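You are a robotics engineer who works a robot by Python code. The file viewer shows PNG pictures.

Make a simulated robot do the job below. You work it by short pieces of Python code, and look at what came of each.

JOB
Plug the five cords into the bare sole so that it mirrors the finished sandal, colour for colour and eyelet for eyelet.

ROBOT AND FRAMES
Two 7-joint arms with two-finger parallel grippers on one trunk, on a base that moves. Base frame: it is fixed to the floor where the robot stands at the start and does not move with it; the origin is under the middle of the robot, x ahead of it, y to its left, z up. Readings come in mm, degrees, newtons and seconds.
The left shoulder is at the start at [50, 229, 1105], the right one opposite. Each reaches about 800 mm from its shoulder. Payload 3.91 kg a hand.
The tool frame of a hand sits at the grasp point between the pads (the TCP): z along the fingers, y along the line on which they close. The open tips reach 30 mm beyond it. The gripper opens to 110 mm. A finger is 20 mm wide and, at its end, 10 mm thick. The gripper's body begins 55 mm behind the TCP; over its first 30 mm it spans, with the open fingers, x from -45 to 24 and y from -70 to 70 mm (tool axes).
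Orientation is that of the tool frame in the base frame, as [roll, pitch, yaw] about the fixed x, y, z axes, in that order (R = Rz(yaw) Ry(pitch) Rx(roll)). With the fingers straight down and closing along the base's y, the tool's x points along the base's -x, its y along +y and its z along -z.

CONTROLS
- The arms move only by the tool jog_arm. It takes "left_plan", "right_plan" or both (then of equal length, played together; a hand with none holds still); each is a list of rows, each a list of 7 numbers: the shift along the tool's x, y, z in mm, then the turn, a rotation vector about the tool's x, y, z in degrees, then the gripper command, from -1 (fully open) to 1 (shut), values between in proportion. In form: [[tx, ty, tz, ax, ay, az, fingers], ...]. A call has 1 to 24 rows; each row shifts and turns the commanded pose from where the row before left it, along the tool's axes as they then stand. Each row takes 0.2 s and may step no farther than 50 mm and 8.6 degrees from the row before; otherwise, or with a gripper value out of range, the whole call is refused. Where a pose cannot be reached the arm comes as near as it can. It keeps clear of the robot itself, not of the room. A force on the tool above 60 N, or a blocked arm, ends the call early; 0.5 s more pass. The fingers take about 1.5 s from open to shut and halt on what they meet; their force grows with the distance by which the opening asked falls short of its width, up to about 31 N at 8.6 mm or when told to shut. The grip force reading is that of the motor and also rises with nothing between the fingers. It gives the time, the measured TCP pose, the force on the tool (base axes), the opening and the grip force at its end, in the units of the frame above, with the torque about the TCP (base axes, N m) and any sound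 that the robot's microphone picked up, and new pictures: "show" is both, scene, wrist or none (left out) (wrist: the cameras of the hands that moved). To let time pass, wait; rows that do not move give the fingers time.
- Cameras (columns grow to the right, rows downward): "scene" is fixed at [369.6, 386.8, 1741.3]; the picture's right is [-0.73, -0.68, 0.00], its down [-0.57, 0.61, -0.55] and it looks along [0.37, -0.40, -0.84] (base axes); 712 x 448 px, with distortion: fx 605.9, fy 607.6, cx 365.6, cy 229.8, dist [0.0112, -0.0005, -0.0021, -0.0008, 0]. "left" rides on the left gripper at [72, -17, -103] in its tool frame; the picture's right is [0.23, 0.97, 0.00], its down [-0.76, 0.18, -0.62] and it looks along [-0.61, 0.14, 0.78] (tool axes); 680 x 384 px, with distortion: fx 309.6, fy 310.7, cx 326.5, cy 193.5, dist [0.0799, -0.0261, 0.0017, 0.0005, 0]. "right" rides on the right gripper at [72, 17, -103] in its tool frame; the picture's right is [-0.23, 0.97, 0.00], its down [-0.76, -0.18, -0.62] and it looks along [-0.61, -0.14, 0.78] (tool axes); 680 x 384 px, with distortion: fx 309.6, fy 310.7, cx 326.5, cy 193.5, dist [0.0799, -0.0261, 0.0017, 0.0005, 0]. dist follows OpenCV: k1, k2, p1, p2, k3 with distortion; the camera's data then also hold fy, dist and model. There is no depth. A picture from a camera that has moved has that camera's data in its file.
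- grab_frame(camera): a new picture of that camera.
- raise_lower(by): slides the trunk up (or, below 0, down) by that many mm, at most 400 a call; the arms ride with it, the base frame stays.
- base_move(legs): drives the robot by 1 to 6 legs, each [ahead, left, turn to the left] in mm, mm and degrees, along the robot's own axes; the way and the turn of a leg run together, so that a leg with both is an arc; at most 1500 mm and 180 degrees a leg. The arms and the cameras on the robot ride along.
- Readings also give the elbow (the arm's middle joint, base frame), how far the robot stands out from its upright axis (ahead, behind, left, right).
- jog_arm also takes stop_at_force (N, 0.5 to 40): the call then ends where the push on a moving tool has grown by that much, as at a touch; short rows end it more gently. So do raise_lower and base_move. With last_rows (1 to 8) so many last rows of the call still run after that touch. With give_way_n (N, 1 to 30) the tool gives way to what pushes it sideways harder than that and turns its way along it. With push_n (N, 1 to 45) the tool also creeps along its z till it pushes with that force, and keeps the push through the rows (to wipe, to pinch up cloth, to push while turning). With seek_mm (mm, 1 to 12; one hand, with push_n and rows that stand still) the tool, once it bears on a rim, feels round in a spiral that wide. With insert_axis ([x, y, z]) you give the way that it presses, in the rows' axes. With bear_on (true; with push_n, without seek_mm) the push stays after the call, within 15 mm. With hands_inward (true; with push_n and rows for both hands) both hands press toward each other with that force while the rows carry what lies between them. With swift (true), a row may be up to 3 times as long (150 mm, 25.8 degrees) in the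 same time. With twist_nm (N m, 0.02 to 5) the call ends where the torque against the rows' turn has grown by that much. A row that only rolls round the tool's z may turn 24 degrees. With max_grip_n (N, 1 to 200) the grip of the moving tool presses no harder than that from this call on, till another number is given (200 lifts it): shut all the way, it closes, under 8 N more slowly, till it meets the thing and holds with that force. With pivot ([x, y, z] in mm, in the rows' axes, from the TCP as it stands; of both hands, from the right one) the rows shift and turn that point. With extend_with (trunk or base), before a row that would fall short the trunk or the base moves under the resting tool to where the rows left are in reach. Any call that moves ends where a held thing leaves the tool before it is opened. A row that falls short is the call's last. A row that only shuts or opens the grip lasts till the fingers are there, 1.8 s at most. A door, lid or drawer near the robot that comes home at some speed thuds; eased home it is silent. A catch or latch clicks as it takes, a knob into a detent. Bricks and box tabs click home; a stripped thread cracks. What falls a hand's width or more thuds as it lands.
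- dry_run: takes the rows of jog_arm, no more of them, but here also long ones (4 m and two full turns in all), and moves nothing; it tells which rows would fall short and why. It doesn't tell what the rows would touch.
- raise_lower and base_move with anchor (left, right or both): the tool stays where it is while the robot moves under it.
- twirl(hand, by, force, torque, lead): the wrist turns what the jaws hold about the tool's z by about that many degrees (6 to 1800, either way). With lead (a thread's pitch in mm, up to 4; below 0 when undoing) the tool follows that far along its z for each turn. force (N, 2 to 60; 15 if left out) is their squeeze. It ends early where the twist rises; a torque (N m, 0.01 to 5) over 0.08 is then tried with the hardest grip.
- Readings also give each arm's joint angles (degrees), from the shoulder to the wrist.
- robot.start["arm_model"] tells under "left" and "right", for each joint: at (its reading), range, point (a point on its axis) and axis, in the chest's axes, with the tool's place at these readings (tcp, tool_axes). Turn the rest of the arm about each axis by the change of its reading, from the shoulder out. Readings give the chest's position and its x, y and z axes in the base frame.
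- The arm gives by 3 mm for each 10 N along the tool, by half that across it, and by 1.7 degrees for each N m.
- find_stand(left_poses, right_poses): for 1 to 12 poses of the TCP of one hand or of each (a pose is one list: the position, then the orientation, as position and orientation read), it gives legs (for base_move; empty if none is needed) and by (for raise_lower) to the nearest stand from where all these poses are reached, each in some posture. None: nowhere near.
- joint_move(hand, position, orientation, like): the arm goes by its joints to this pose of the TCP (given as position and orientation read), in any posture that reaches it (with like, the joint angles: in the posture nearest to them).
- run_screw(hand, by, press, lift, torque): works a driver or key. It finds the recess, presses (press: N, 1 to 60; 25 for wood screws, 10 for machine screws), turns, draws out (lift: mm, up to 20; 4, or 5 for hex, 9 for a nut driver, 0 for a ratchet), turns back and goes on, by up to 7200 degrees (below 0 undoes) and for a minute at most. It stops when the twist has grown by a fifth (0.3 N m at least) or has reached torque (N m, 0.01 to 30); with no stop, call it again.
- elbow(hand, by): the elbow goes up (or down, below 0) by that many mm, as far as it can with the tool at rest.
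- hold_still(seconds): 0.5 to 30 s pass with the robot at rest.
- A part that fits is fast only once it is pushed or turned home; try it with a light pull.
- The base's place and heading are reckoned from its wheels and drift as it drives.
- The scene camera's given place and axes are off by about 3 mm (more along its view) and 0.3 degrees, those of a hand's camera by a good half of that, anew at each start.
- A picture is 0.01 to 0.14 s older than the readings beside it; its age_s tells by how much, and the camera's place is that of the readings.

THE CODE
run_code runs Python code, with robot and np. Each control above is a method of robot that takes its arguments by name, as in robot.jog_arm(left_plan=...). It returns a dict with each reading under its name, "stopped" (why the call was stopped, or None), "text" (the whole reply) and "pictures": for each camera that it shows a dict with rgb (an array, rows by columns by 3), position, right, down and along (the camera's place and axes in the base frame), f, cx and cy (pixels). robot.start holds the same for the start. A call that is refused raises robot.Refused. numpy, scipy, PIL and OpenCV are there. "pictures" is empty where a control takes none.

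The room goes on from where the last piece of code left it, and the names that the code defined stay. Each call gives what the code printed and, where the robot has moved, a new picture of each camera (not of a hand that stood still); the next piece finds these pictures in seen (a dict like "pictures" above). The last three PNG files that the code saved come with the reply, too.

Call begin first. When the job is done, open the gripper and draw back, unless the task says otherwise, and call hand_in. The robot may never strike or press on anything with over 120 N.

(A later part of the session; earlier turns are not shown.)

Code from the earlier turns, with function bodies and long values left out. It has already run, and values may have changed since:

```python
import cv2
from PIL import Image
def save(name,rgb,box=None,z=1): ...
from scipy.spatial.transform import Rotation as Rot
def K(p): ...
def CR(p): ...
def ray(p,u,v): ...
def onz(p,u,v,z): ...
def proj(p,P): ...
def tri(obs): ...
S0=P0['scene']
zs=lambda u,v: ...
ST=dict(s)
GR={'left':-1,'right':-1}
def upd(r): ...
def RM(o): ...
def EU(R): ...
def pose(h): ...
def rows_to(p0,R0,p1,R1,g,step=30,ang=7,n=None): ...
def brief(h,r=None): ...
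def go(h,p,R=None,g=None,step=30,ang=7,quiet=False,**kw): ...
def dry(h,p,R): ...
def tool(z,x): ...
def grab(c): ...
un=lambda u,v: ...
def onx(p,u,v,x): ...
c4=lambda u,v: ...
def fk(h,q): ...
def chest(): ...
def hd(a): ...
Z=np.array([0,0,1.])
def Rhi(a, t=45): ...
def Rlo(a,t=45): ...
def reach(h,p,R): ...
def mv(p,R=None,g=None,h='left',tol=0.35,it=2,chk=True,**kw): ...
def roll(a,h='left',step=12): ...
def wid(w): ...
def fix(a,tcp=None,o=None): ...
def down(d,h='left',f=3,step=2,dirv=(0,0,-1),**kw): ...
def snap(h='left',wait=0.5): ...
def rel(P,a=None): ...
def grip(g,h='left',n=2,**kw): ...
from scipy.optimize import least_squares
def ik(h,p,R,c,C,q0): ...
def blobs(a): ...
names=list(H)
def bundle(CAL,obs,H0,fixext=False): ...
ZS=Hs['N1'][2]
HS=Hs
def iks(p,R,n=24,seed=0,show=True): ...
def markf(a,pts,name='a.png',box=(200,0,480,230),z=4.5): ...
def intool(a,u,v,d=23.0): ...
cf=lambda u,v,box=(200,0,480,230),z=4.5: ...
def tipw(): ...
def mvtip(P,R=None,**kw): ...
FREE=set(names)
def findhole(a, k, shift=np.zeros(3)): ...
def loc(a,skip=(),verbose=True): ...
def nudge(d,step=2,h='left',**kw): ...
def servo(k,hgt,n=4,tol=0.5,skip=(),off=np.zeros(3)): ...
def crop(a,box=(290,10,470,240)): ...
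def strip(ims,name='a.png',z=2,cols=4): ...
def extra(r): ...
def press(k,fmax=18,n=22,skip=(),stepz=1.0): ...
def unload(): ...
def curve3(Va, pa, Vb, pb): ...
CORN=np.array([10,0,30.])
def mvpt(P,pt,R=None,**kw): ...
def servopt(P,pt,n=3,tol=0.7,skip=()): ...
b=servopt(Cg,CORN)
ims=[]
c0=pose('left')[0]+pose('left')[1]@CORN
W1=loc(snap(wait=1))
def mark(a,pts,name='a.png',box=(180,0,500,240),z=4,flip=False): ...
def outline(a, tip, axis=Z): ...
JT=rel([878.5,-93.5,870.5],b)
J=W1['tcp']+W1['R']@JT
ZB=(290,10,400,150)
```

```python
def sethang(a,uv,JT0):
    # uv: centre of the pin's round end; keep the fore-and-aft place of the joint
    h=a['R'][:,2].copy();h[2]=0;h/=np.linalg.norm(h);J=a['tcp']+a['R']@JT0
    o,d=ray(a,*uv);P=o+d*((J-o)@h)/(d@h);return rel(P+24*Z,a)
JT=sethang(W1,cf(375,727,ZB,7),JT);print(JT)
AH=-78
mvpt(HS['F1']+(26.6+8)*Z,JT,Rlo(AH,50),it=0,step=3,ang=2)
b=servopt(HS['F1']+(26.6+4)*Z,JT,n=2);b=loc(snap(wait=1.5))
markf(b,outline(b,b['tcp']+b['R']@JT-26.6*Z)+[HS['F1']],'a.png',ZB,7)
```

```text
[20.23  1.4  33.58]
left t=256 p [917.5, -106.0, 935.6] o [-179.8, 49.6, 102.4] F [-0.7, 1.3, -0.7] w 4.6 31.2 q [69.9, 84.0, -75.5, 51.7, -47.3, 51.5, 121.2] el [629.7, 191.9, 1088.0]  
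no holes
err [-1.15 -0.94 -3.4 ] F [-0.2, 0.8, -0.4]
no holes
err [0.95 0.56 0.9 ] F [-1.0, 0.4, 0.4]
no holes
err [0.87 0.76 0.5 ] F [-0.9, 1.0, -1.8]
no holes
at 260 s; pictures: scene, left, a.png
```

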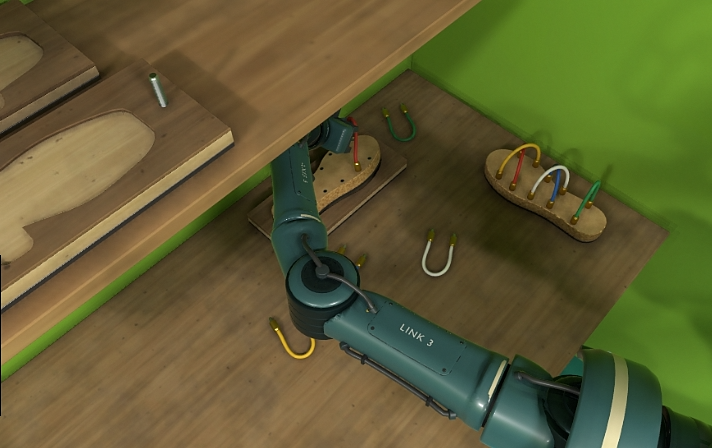

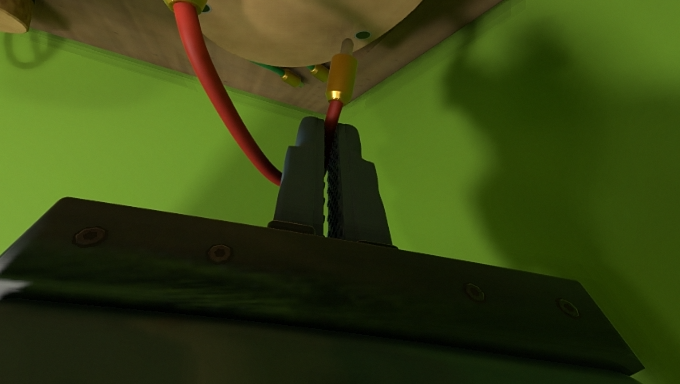

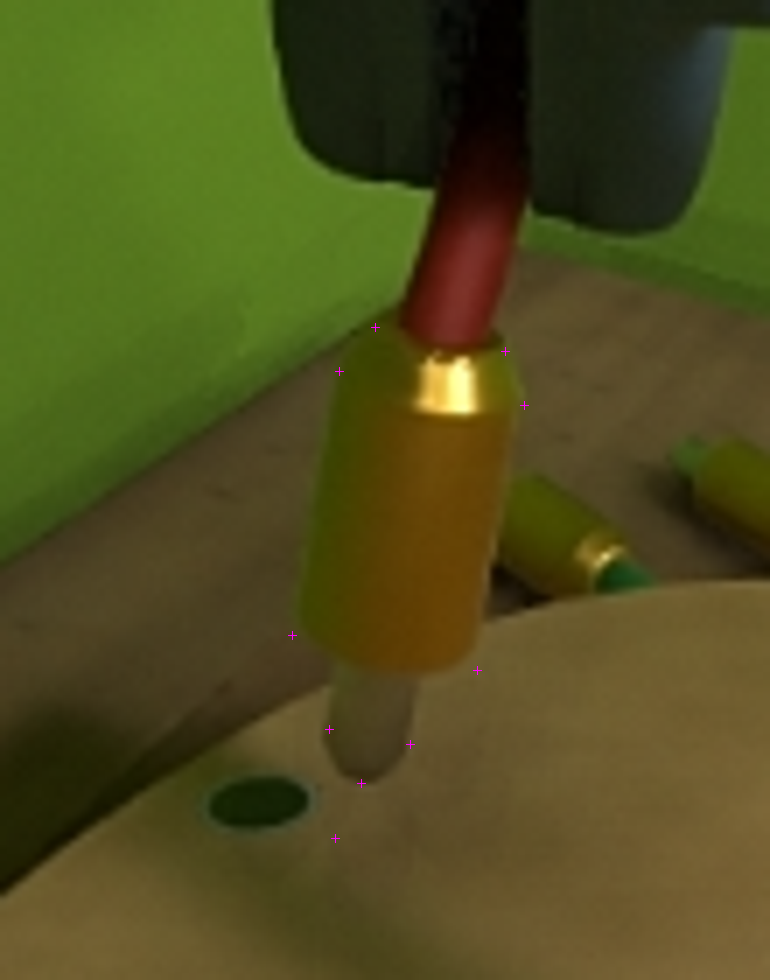

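```python
S1=grab('scene')
save('a.png',np.hstack([S0['rgb'][110:250,290:420],S1['rgb'][110:250,290:420]]),None,5.5)
save('b.png',b['rgb'][::-1,::-1],(200,150,680,384),3)
print(upd(robot.hold_still(seconds=2))['left_force'])
```

```text
[-0.2, 0.6, -1.3]
at 262 s; pictures: scene, a.png, b.png
```

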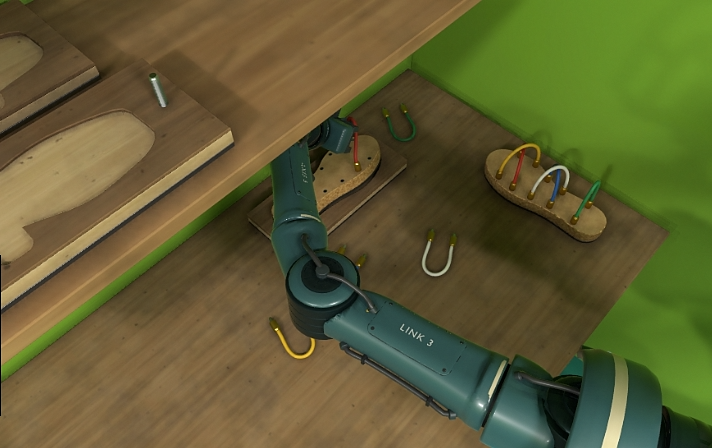

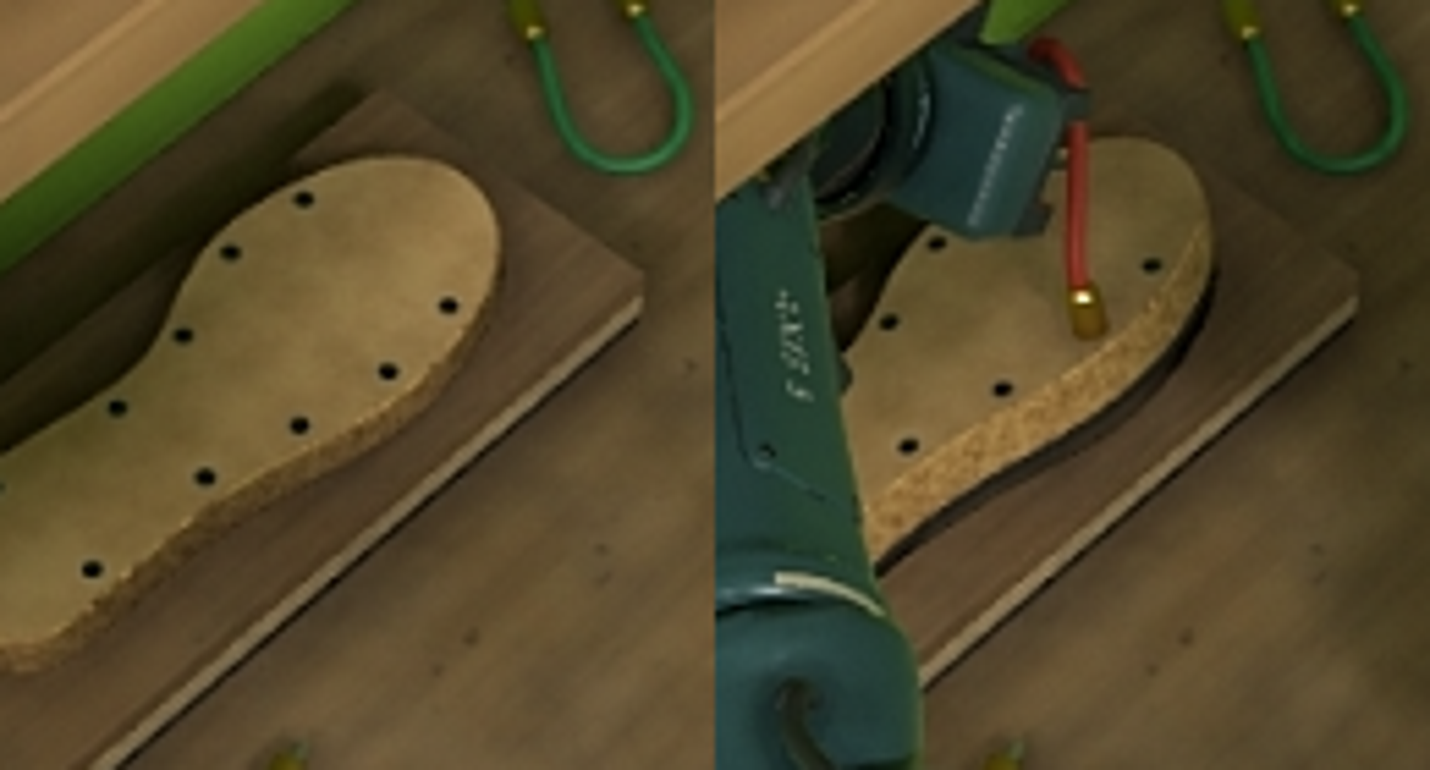

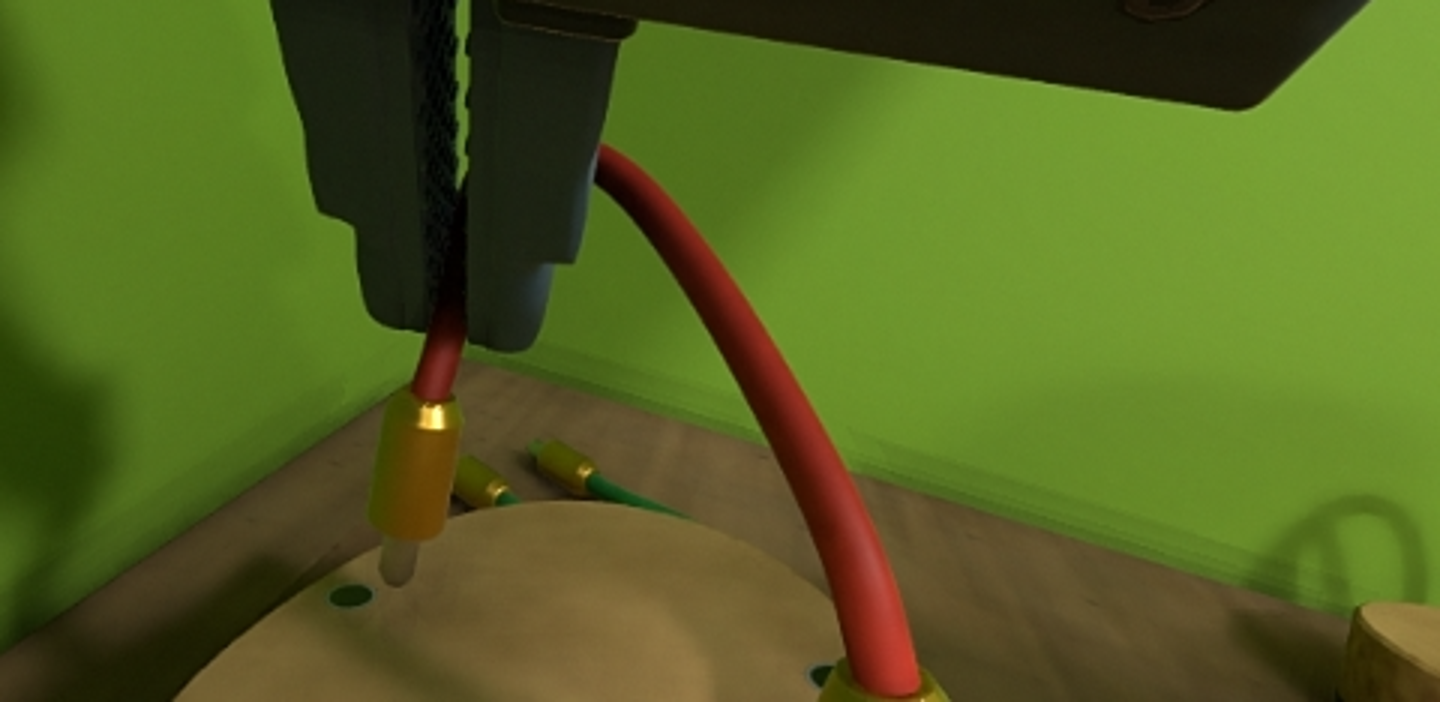

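```python
ims=[];sc=[]
for i in range(4):
    nudge(-6*hd(-24)+0.8*Z,step=1);a=snap(wait=0.5);print(ST['left_force']);sc.append(grab('scene')['rgb'][110:250,290:420])
strip([S0['rgb'][110:250,290:420]]+sc,'a.png',z=3.5,cols=3)
b=loc(a);markf(b,[HS[k] for k in names],'b.png')
```

```text
[-0.2, 0.9, -0.1]
[-0.9, 0.6, 0.6]
[-0.5, 0.3, -0.6]
[0.2, 0.4, -0.7]
no holes
at 271 s; pictures: scene, left, a.png, b.png
```

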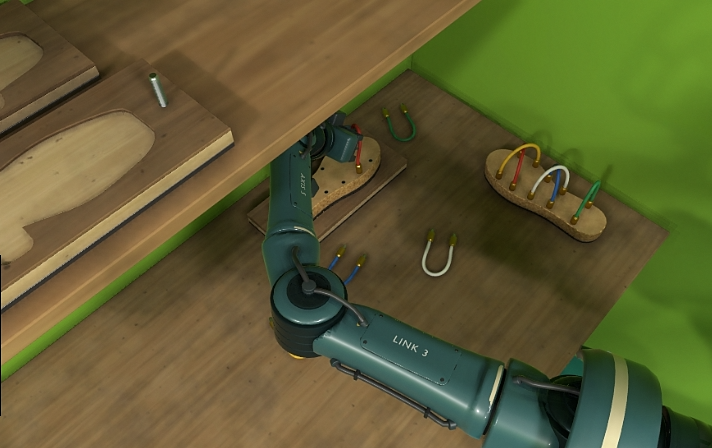

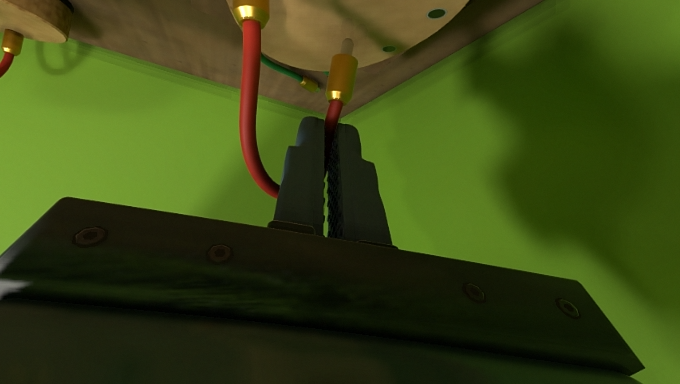

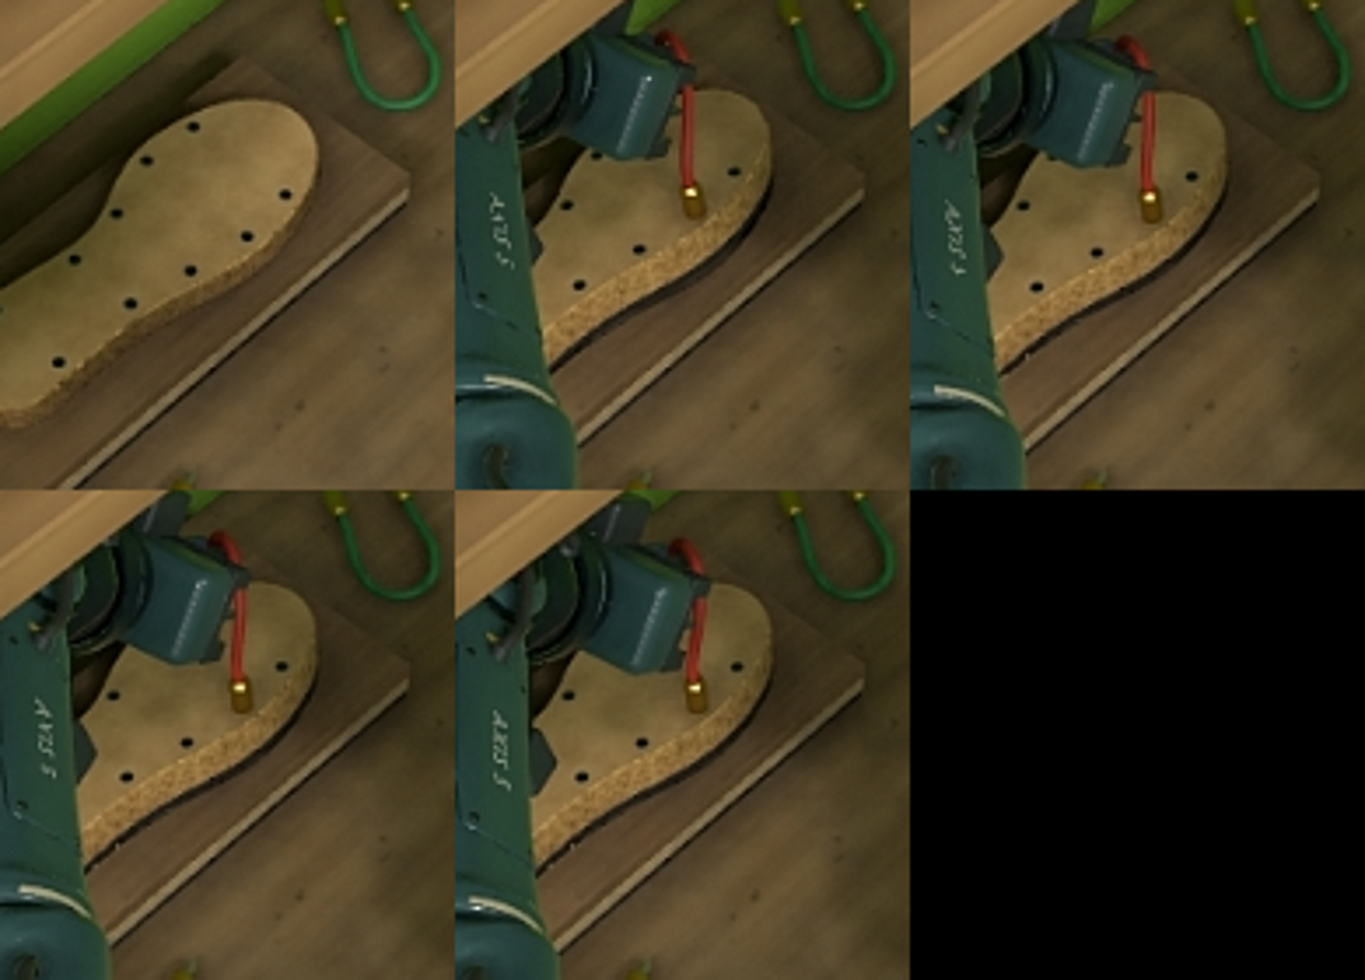

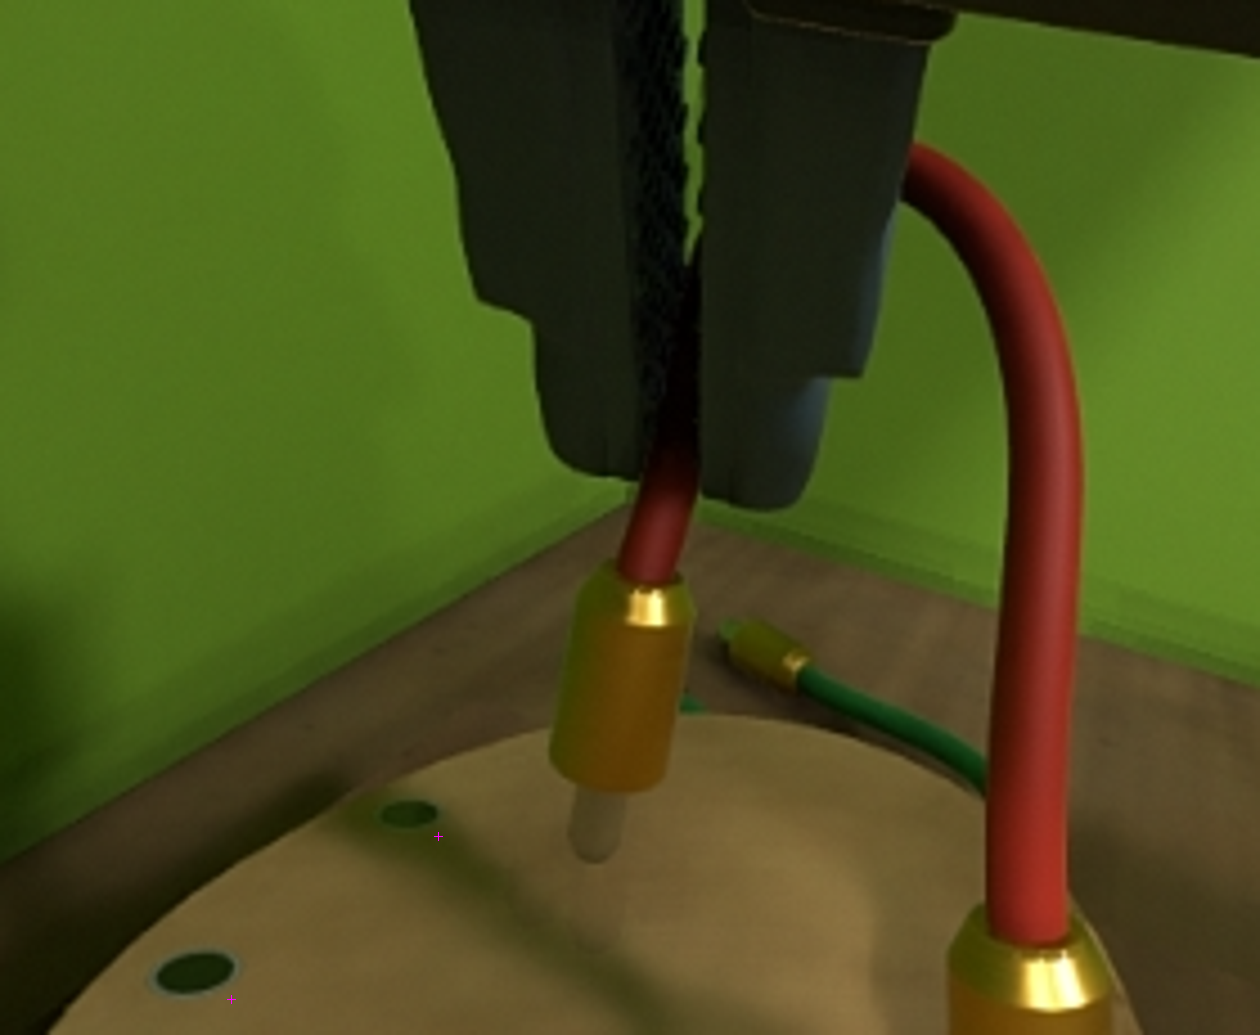

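```python
def ptw(pt): p,R=pose('left');return p+R@pt
print(ptw(JT)-[0,0,ZS])
ims=[]
mvpt([901,-101,ZS+38],JT,Rlo(-92,45),it=0,step=2,ang=2);ims.append(crop(snap(wait=1)))
for P in [(901,-101,31),(896,-100,29),(890,-99,26),(884,-97,20)]:
    nudge(np.array(P)+[0,0,ZS]-ptw(JT),step=1.5);ims.append(crop(snap()));print(ST['left_force'])
strip(ims,cols=3,z=2.4)
```

```text
[ 898.05 -107.83   36.5 ]
left t=273 p [899.1, -92.5, 941.3] o [179.4, 45.1, 87.3] F [1.1, 0.0, -0.2] w 4.6 30.9 q [72.4, 80.9, -72.7, 43.5, -50.1, 68.6, 109.1] el [636.2, 176.9, 1083.1]  
[0.0, 0.0, 0.1]
[0.6, -0.9, -0.2]
[-0.3, 0.9, -0.2]
[-0.2, 0.4, -0.5]
at 283 s; pictures: scene, left, a.png
```

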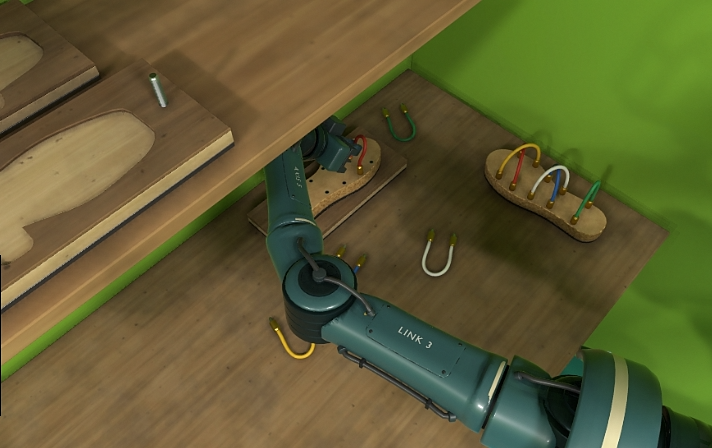

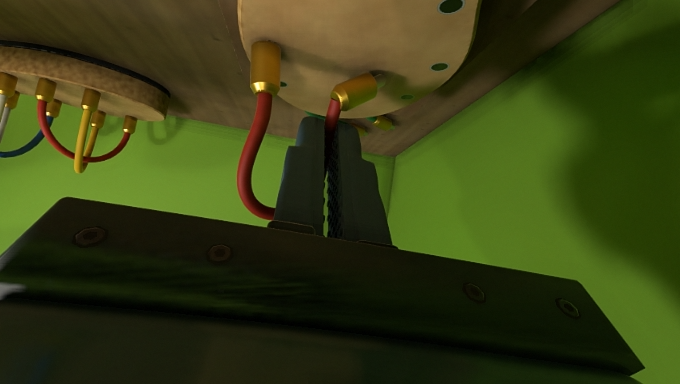

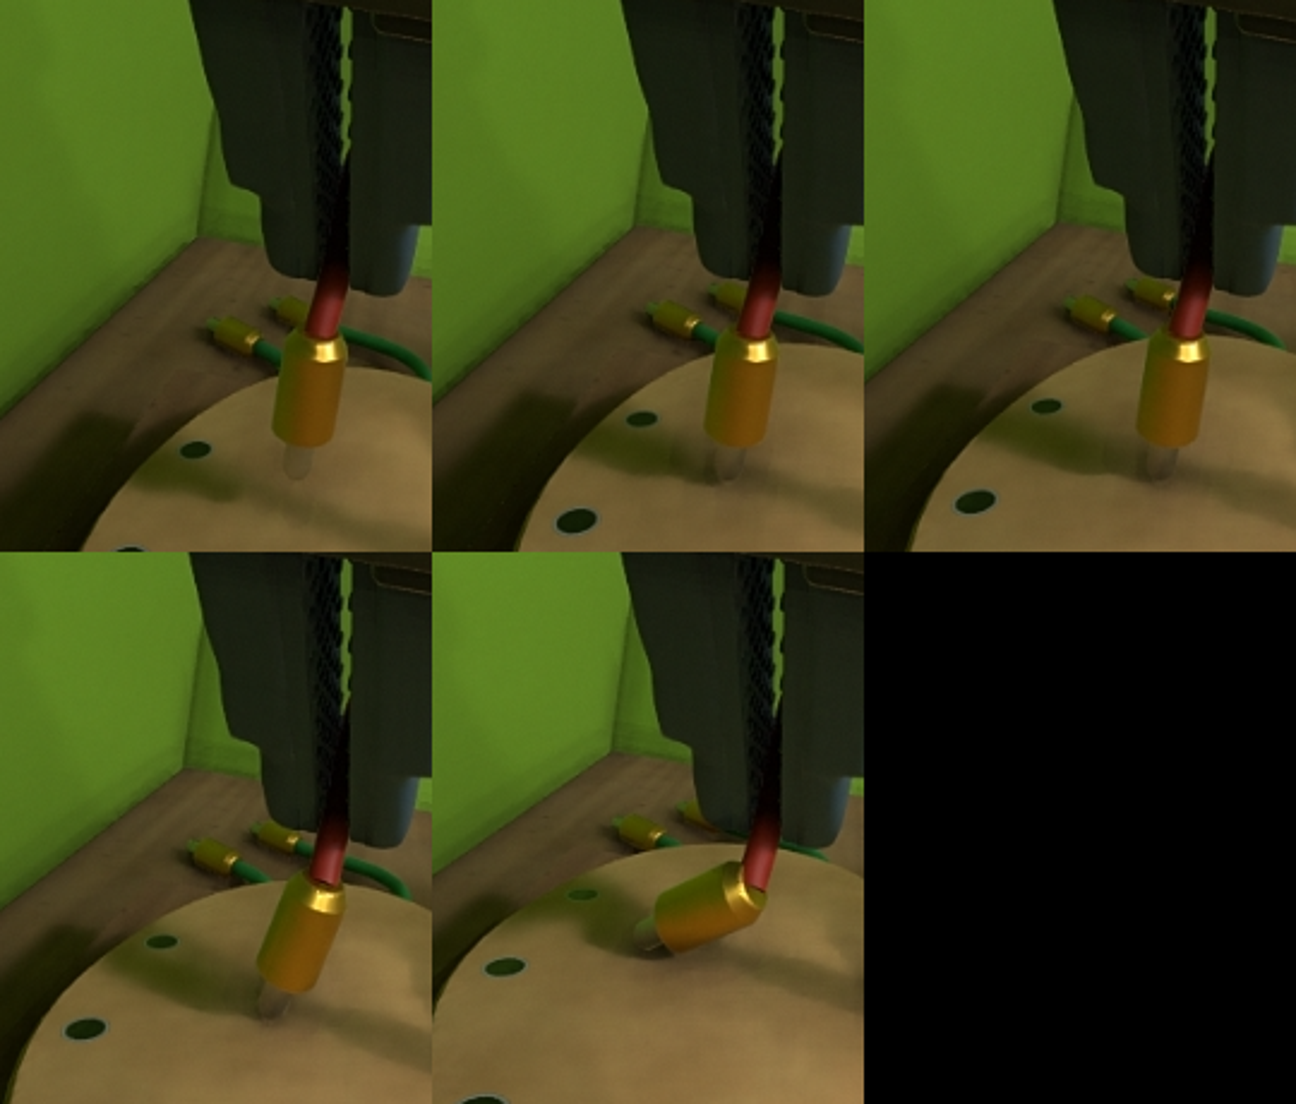

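```python
nudge([-2,1,-6],step=1.5);print(ST['left_force'])
grip(wid(9),n=2);grip(wid(17),n=2)
nudge(-28*hd(-92)+3*Z,step=3)
mv([880,-10,935],Rlo(-92,35),g=wid(50),it=0,step=8,ang=3)
V1=snap(wait=1);markf(V1,[HS[k] for k in names],'a.png',(170,0,510,230),3.8)
mv([800,-30,935],Rlo(-58,30),g=wid(80),it=0,step=8,ang=3)
V2=snap(wait=1);markf(V2,[HS[k] for k in names],'b.png',(170,0,610,230),3.2)
```

```text
[0.4, -0.6, 0.5]
left t=285 p [880.5, -85.5, 915.1] o [179.5, 45.0, 87.4] F [-0.4, -0.4, -0.4] w 9.0 0.5 q [66.1, 85.7, -74.5, 52.9, -43.9, 61.5, 108.6] el [628.6, 201.8, 1089.5]  
left t=285 p [880.1, -86.1, 915.1] o [179.5, 45.0, 87.4] F [0.0, -0.4, 0.4] w 17.0 0.1 q [66.1, 85.8, -74.5, 53.0, -44.0, 61.4, 108.7] el [628.6, 201.8, 1089.5]  
left t=290 p [879.6, -8.0, 935.5] o [179.9, 35.0, 88.0] F [0.8, 0.3, 0.3] w 50.1 0.1 q [65.8, 93.7, -70.9, 56.6, -53.8, 70.7, 112.7] el [617.3, 239.3, 1108.0]  
left t=296 p [801.6, -30.7, 934.8] o [-179.6, 30.2, 122.2] F [0.7, 0.5, -0.9] w 80.0 0.0 q [-4.8, 130.8, -45.1, 98.3, -13.1, 20.4, 138.6] el [566.9, 186.5, 1290.9]
at 297 s; pictures: scene, left, a.png, b.png
```

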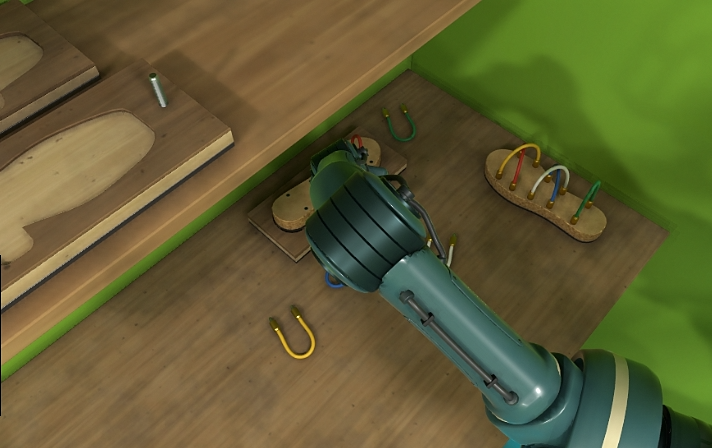

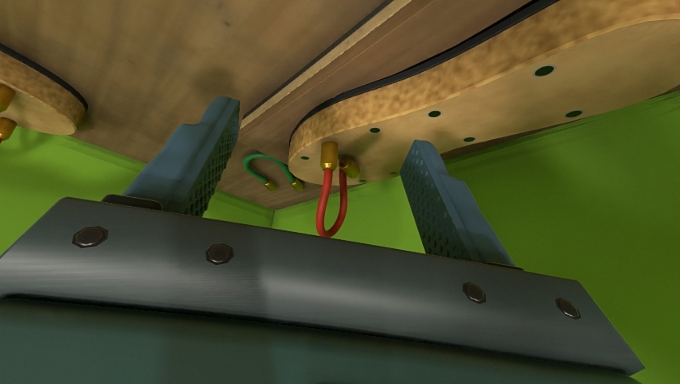

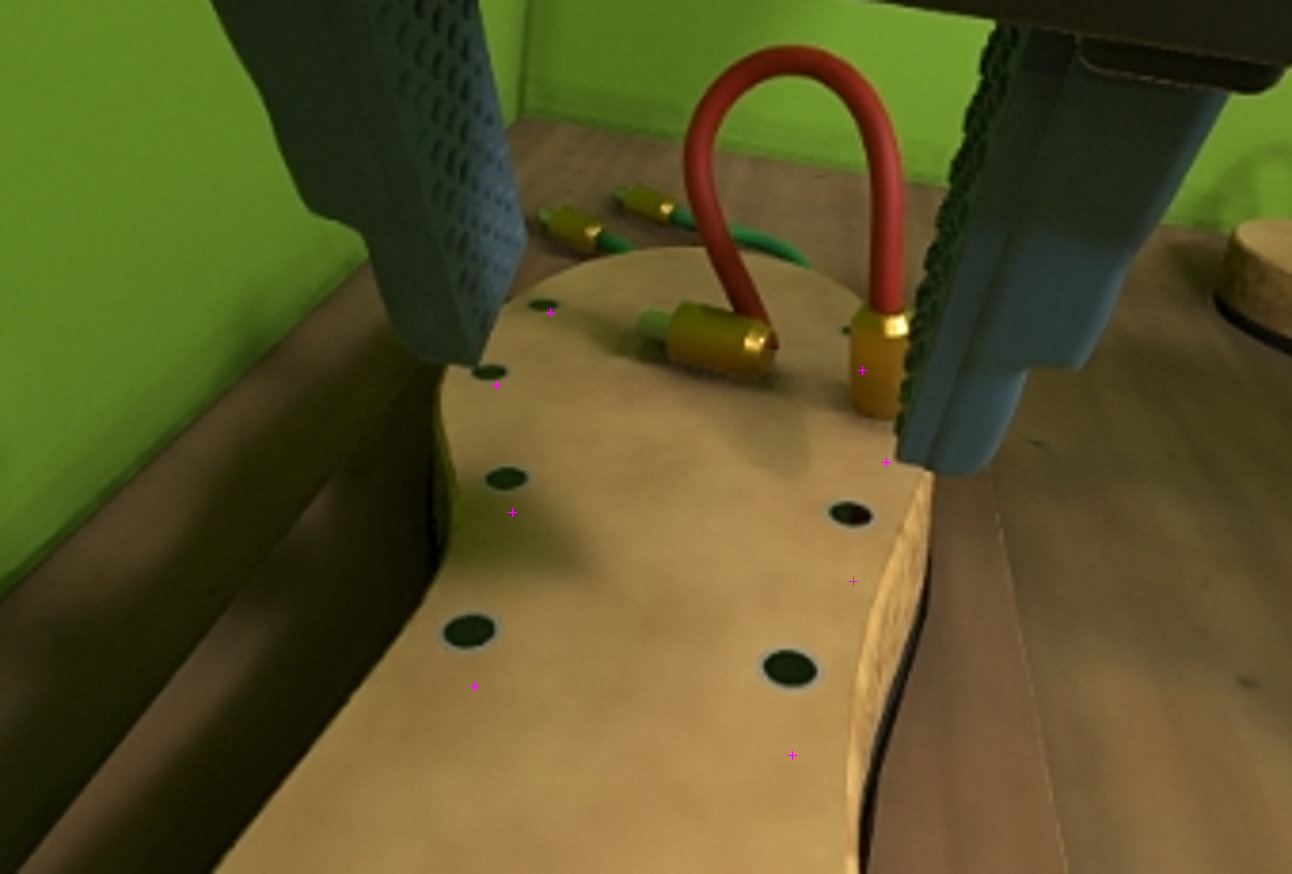

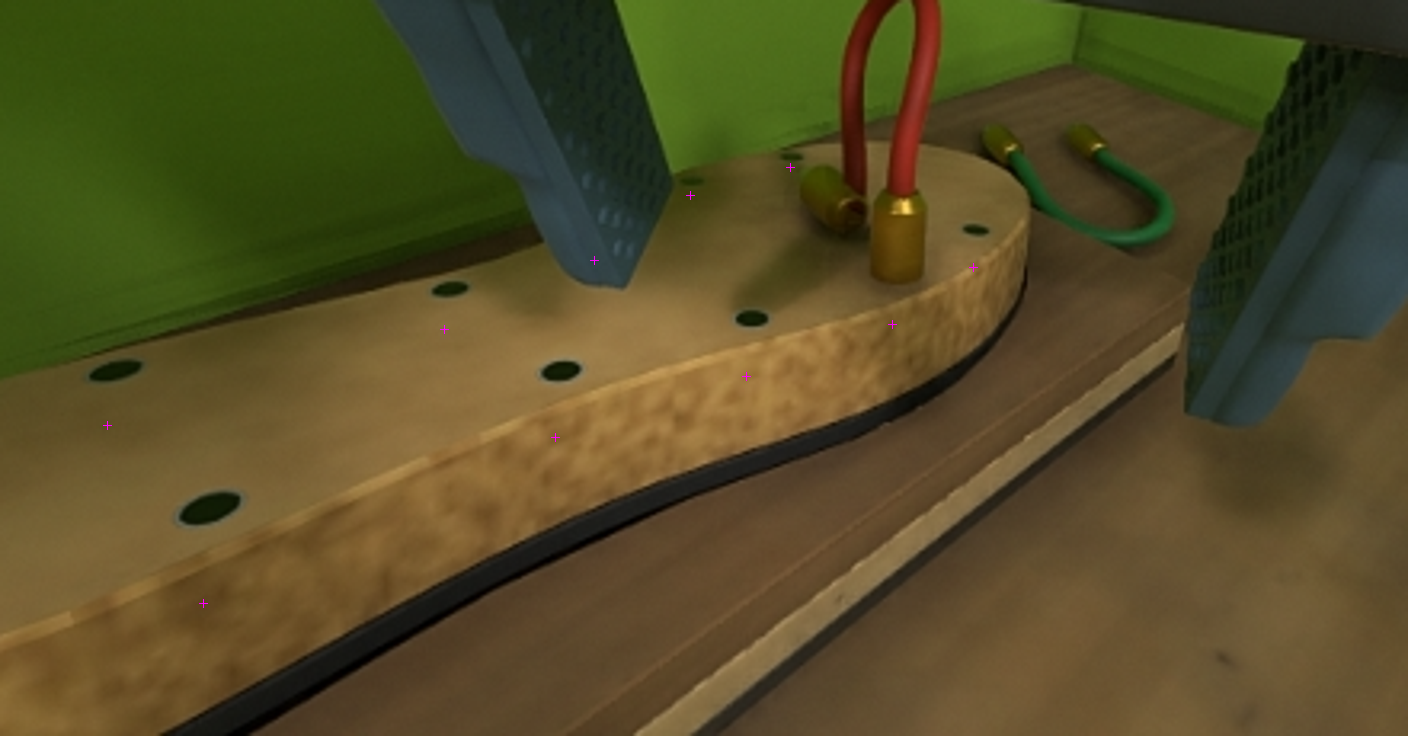

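```python
b1=(170,0,510,230);b2=(170,0,610,230)
o1=dict(F1=(543,305),F2=(489,372),F3=(506,478),F4=(469,631),N3=(850,514),N4=(789,668))
o2=dict(F1=(790,157),F2=(690,181),F4=(450,289),F5=(115,370),N1=(975,230),N3=(751,318),N4=(560,371),N5=(209,508))
cen=np.mean(list(HS.values()),0)
def fitsole(views):
    def pts(x): R=Rot.from_rotvec(np.radians(x[3:6])).as_matrix();return {k:cen+x[:3]+R@(HS[k]-cen) for k in names}
    def f(x):
        P=pts(x);res=[]
        for j,(a,o) in enumerate(views):
            d=x[6+3*j:9+3*j];res+=list(d/1.0)
            for k,uv in o.items(): res+=list((proj(a,P[k]-d)[0]-uv)/0.4)
        return res
    r=least_squares(f,np.zeros(6+3*len(views)));print(r.x,np.abs(r.fun).max());P=pts(r.x)
    for k in names: print(k,P[k]-HS[k])
    return P
P=fitsole([(V1,{k:cf(*v,b1,3.8) for k,v in o1.items()}),(V2,{k:cf(*v,b2,3.2) for k,v in o2.items()})])
```

```text
[ 2.41 -2.22  7.26  1.91  5.86  0.23  0.36 -0.26  0.27 -0.36  0.26 -0.27] 0.9433456213656655
F1 [ 2.38 -1.96  0.99]
F2 [ 2.3  -1.97  2.01]
F3 [ 2.29 -2.07  4.7 ]
F4 [ 2.24 -2.13  6.55]
F5 [ 2.09 -2.13  7.68]
N1 [ 2.74 -2.35  7.87]
N2 [ 2.69 -2.4   9.52]
N3 [ 2.58 -2.39 10.19]
N4 [ 2.45 -2.37 10.7 ]
N5 [ 2.34 -2.4  12.42]
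at 297 s; pictures: none, as the robot has not moved
```

```python
from scipy.spatial.transform import Slerp
def safe(p,R,g=None,step=12,ang=5,chunk=4):
    p=np.array(p,float)
    if not reach('left',p,R): raise RuntimeError('out of reach')
    if g is not None: GR['left']=g
    p0,R0=pose('left');rows=rows_to(p0,R0,p,R,GR['left'],step,ang)
    for i in range(0,len(rows),chunk):
        r=upd(robot.jog_arm(left_plan=rows[i:i+chunk]));el=r['left_elbow']
        if r['stopped']: brief('left');raise RuntimeError(r['stopped'])
        if (el[0]>585 and el[2]>1235) or el[2]<960: brief('left');raise RuntimeError('elbow')
    brief('left')
safe([790,-20,985],Rlo(-85,25),g=wid(20))
r=upd(robot.elbow(hand='left',by=-150));brief('left')
```

```text
left t=299 p [789.1, -19.7, 984.3] o [-179.8, 25.1, 95.0] F [0.7, -0.5, -0.1] w 20.4 0.0 q [4.0, 128.8, -43.2, 89.3, -19.3, 46.9, 118.5] el [562.4, 216.0, 1284.8]  
left t=301 p [788.7, -19.8, 984.0] o [-179.9, 24.9, 95.2] F [0.1, 0.5, 0.5] w 20.4 0.0 q [62.7, 105.8, -61.0, 89.4, -69.5, 71.5, 147.0] el [590.4, 290.0, 1141.4]
at 301 s; pictures: scene, left
```

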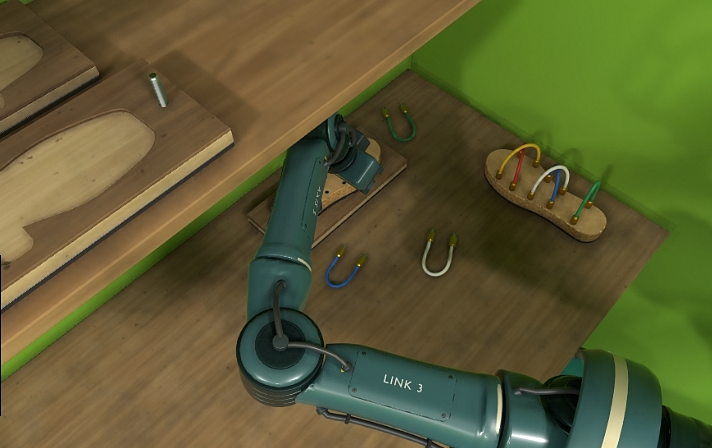

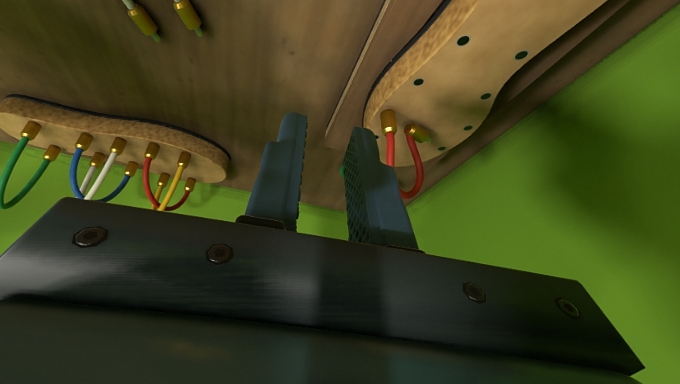

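```python
CORH=np.array([-10,0,30.])
safe([830,5,965],Rhi(-5,35),g=wid(6))
Pp=np.array([868,20,ZS+11])
safe(Pp+20*Z-8*hd(-5)-Rhi(-5,35)@CORH,Rhi(-5,35),step=6)
a=snap();mark(a,[HS[k] for k in names]+[Pp],'a.png',(100,0,560,240),3)
```

```text
left t=308 p [831.1, 4.9, 966.9] o [-179.7, -35.1, -5.1] F [1.2, 0.3, -0.4] w 6.7 0.0 q [53.1, 106.0, -58.4, 103.4, -114.8, 69.7, 70.7] el [590.4, 283.0, 1149.6]  
left t=311 p [851.7, 21.0, 925.0] o [-179.9, -35.0, -5.0] F [-1.0, 0.7, -0.5] w 6.7 0.1 q [50.6, 105.7, -64.5, 99.2, -116.1, 60.5, 71.1] el [591.6, 280.9, 1152.7]
at 312 s; pictures: scene, left, a.png
```

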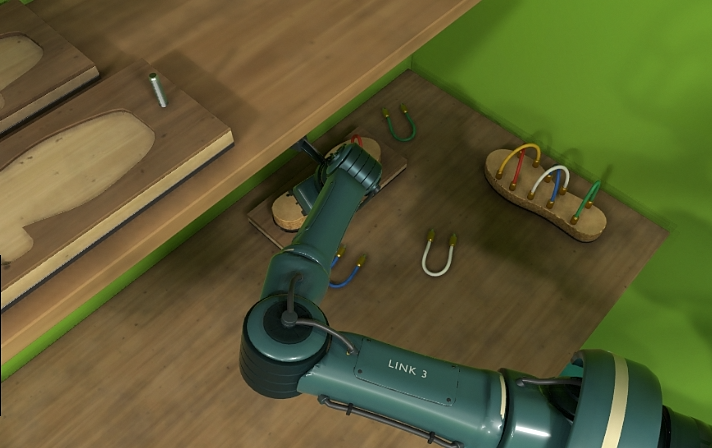

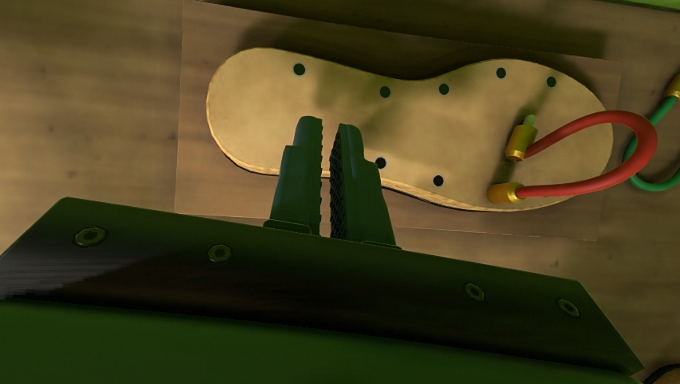

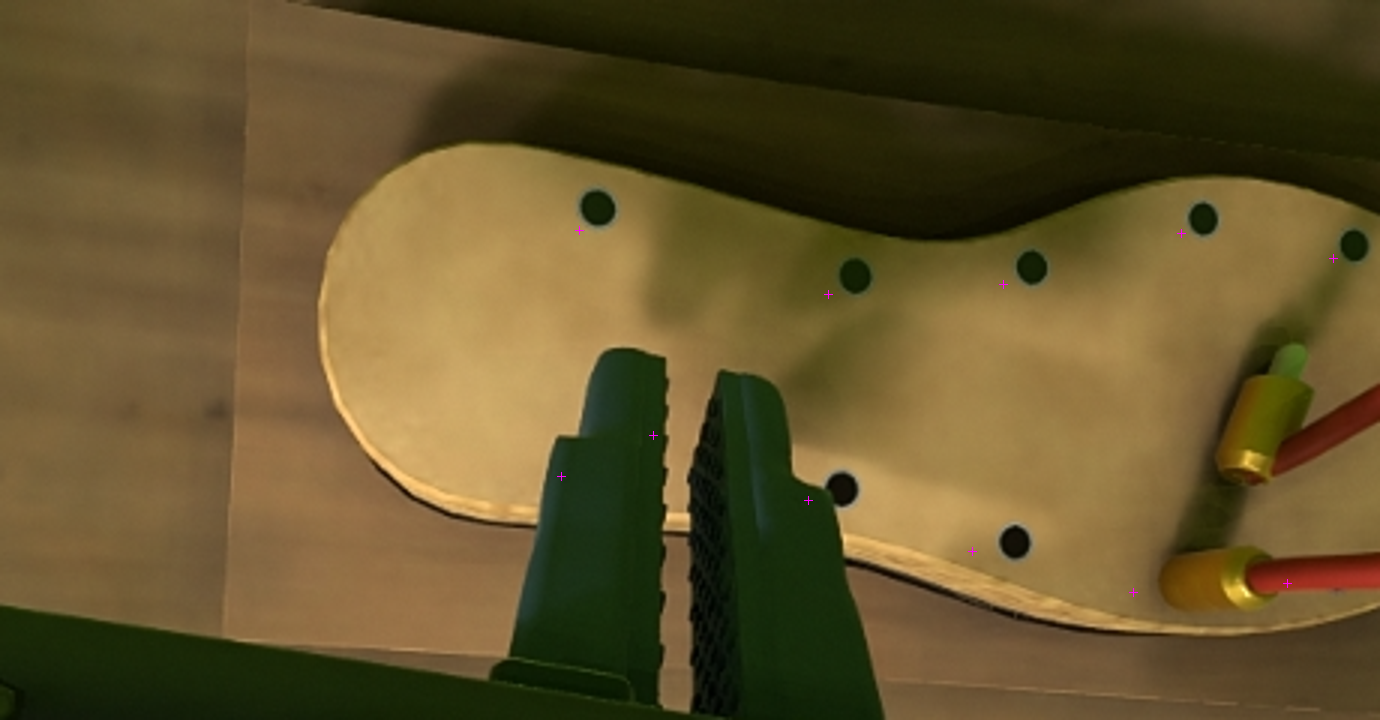

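```python
r=down(36,dirv=np.array([0.33,0.1,-0.94]),f=5,step=1.5);print(extra(r),ptw(CORH)-[0,0,ZS])
r=upd(robot.hold_still(seconds=0.5));print(r['left_force'])
a=snap();mark(a,[HS[k] for k in names],'a.png',(100,0,560,240),3)
```

```text
left t=316 p [857.9, 23.6, 903.1] o [-179.9, -35.0, -5.0] F [-0.1, -0.4, 0.3] w 6.7 0.1 q [49.2, 104.7, -66.9, 97.3, -117.4, 56.8, 72.3] el [594.0, 273.1, 1149.8] STOP: stopped in row 19 (left hand): the force on the tool changed by as much as was asked; the commanded pose now lies on the row's line, as far along as the tool got
["stopped in row 19 (left hand): the force on the tool changed by as much as was asked; the commanded pose now lies on the row's line, as far along as the tool got"] [866.89  22.87   8.28]
[-0.3, 0.3, 0.0]
at 317 s; pictures: scene, left, a.png
```

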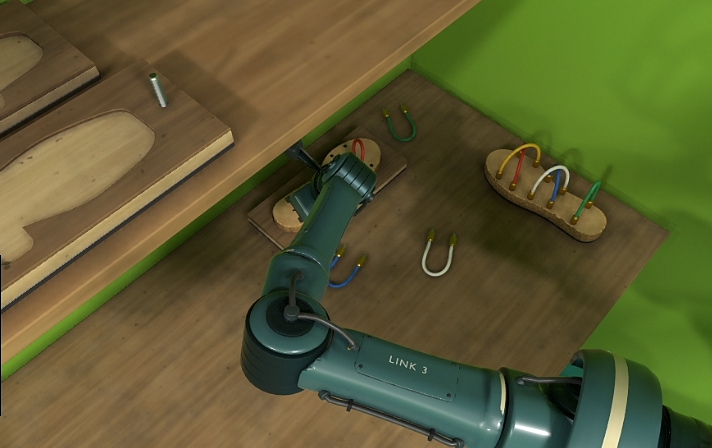

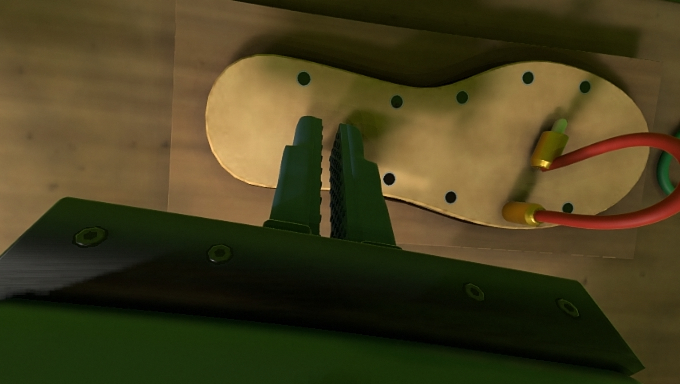

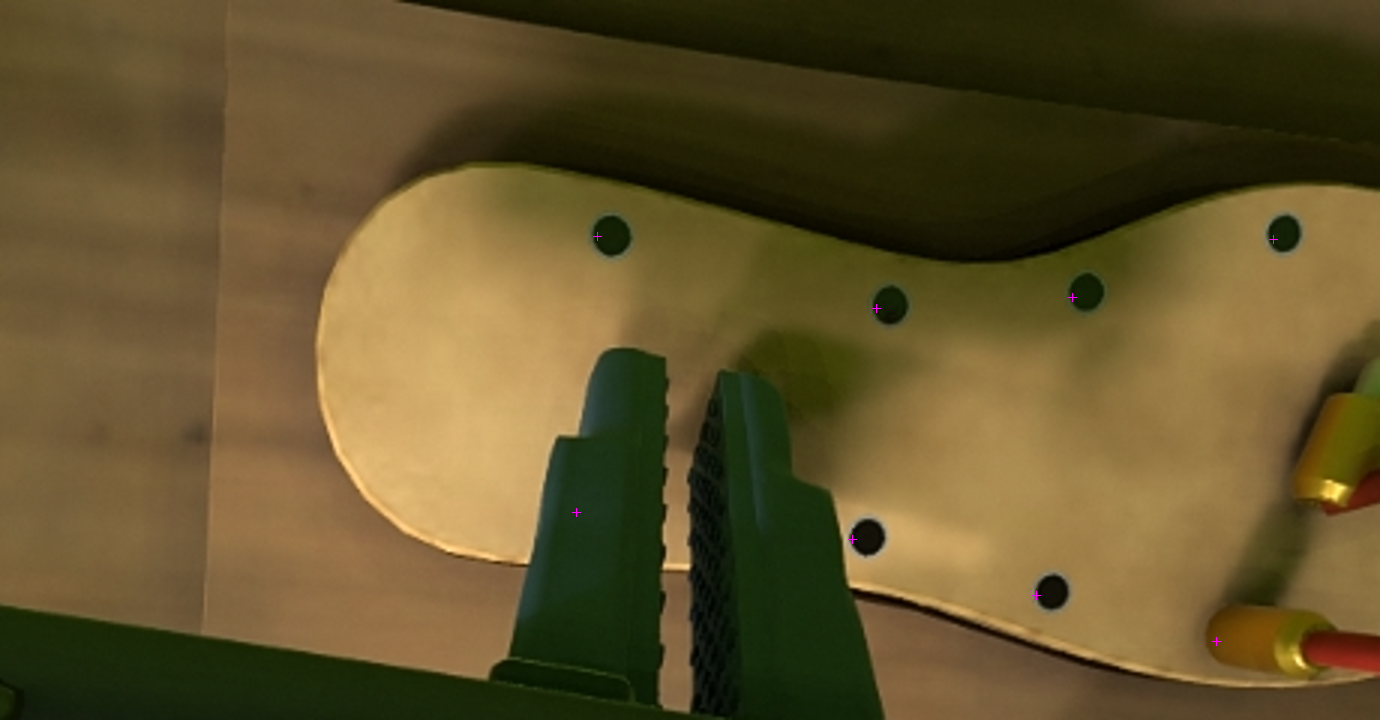

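```python
r=down(12,f=4,step=1);print(ptw(CORH)-[0,0,ZS])
nudge(20*Z,step=4)
VV=[]
safe([835,10,945],Rhi(-5,35),g=wid(80));VV.append(snap(wait=1))
safe([845,-50,975],Rhi(-10,42));VV.append(snap(wait=1))
safe([815,-95,970],Rhi(-10,45));VV.append(snap(wait=1))
views=[]
for a in VV:
    o={k:findhole(a,k,np.array([.5,-1.5,0])) for k in sorted(FREE)};o={k:v for k,v in o.items() if v};print(list(o));views.append((a,o))
P=fitsole(views)
mark(VV[1],[P[k] for k in names],'a.png',(100,0,560,240),3);mark(VV[2],[P[k] for k in names],'b.png',(100,0,560,240),3)
```

```text
left t=320 p [857.8, 24.6, 894.5] o [-179.8, -35.1, -4.9] F [-0.8, 0.5, 0.9] w 6.7 0.0 q [48.6, 104.3, -67.8, 97.3, -118.2, 55.7, 73.5] el [598.1, 273.7, 1145.1] STOP: stopped in row 12 (left hand): the force on the tool changed by as much as was asked; the commanded pose now lies on the row's line, as far along as the tool got
[866.84  23.93  -0.3 ]
left t=323 p [834.5, 10.1, 945.7] o [179.9, -35.0, -4.9] F [0.1, 0.5, 0.5] w 80.2 0.0 q [50.7, 106.4, -60.5, 102.9, -115.4, 65.2, 72.4] el [590.5, 284.2, 1154.0]  
left t=326 p [846.1, -50.5, 975.5] o [179.7, -41.9, -9.8] F [0.3, 0.2, -0.5] w 80.2 0.0 q [51.3, 97.7, -52.8, 100.4, -124.5, 70.2, 70.3] el [610.3, 252.7, 1128.5]  
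left t=329 p [814.1, -95.6, 968.9] o [-179.9, -45.3, -10.0] F [-0.5, -0.2, 0.3] w 80.2 0.0 q [51.2, 90.1, -51.0, 104.6, -133.9, 78.1, 77.5] el [623.3, 224.7, 1101.3]  
['F1', 'F2', 'F3', 'F4', 'F5', 'N3', 'N4', 'N5']
['F1', 'F2', 'F3', 'F4', 'F5', 'N1', 'N3', 'N4']
['F1', 'F2', 'F3', 'F4', 'F5', 'N1', 'N3', 'N5']
[ 0.72 -2.03  0.29  0.14  0.05  0.28 -0.22 -0.23 -0.06 -0.32  0.    0.17  0.53  0.23 -0.12] 1.2960305333498923
F1 [ 1.07 -1.84  0.08]
F2 [ 0.9  -1.84  0.16]
F3 [ 0.73 -1.91  0.26]
F4 [ 0.56 -1.94  0.35]
F5 [ 0.32 -1.92  0.47]
N1 [ 1.07 -2.17  0.13]
N2 [ 0.91 -2.19  0.22]
N3 [ 0.73 -2.17  0.3 ]
N4 [ 0.56 -2.14  0.38]
N5 [ 0.32 -2.14  0.51]
at 330 s; pictures: scene, left, a.png, b.png
```

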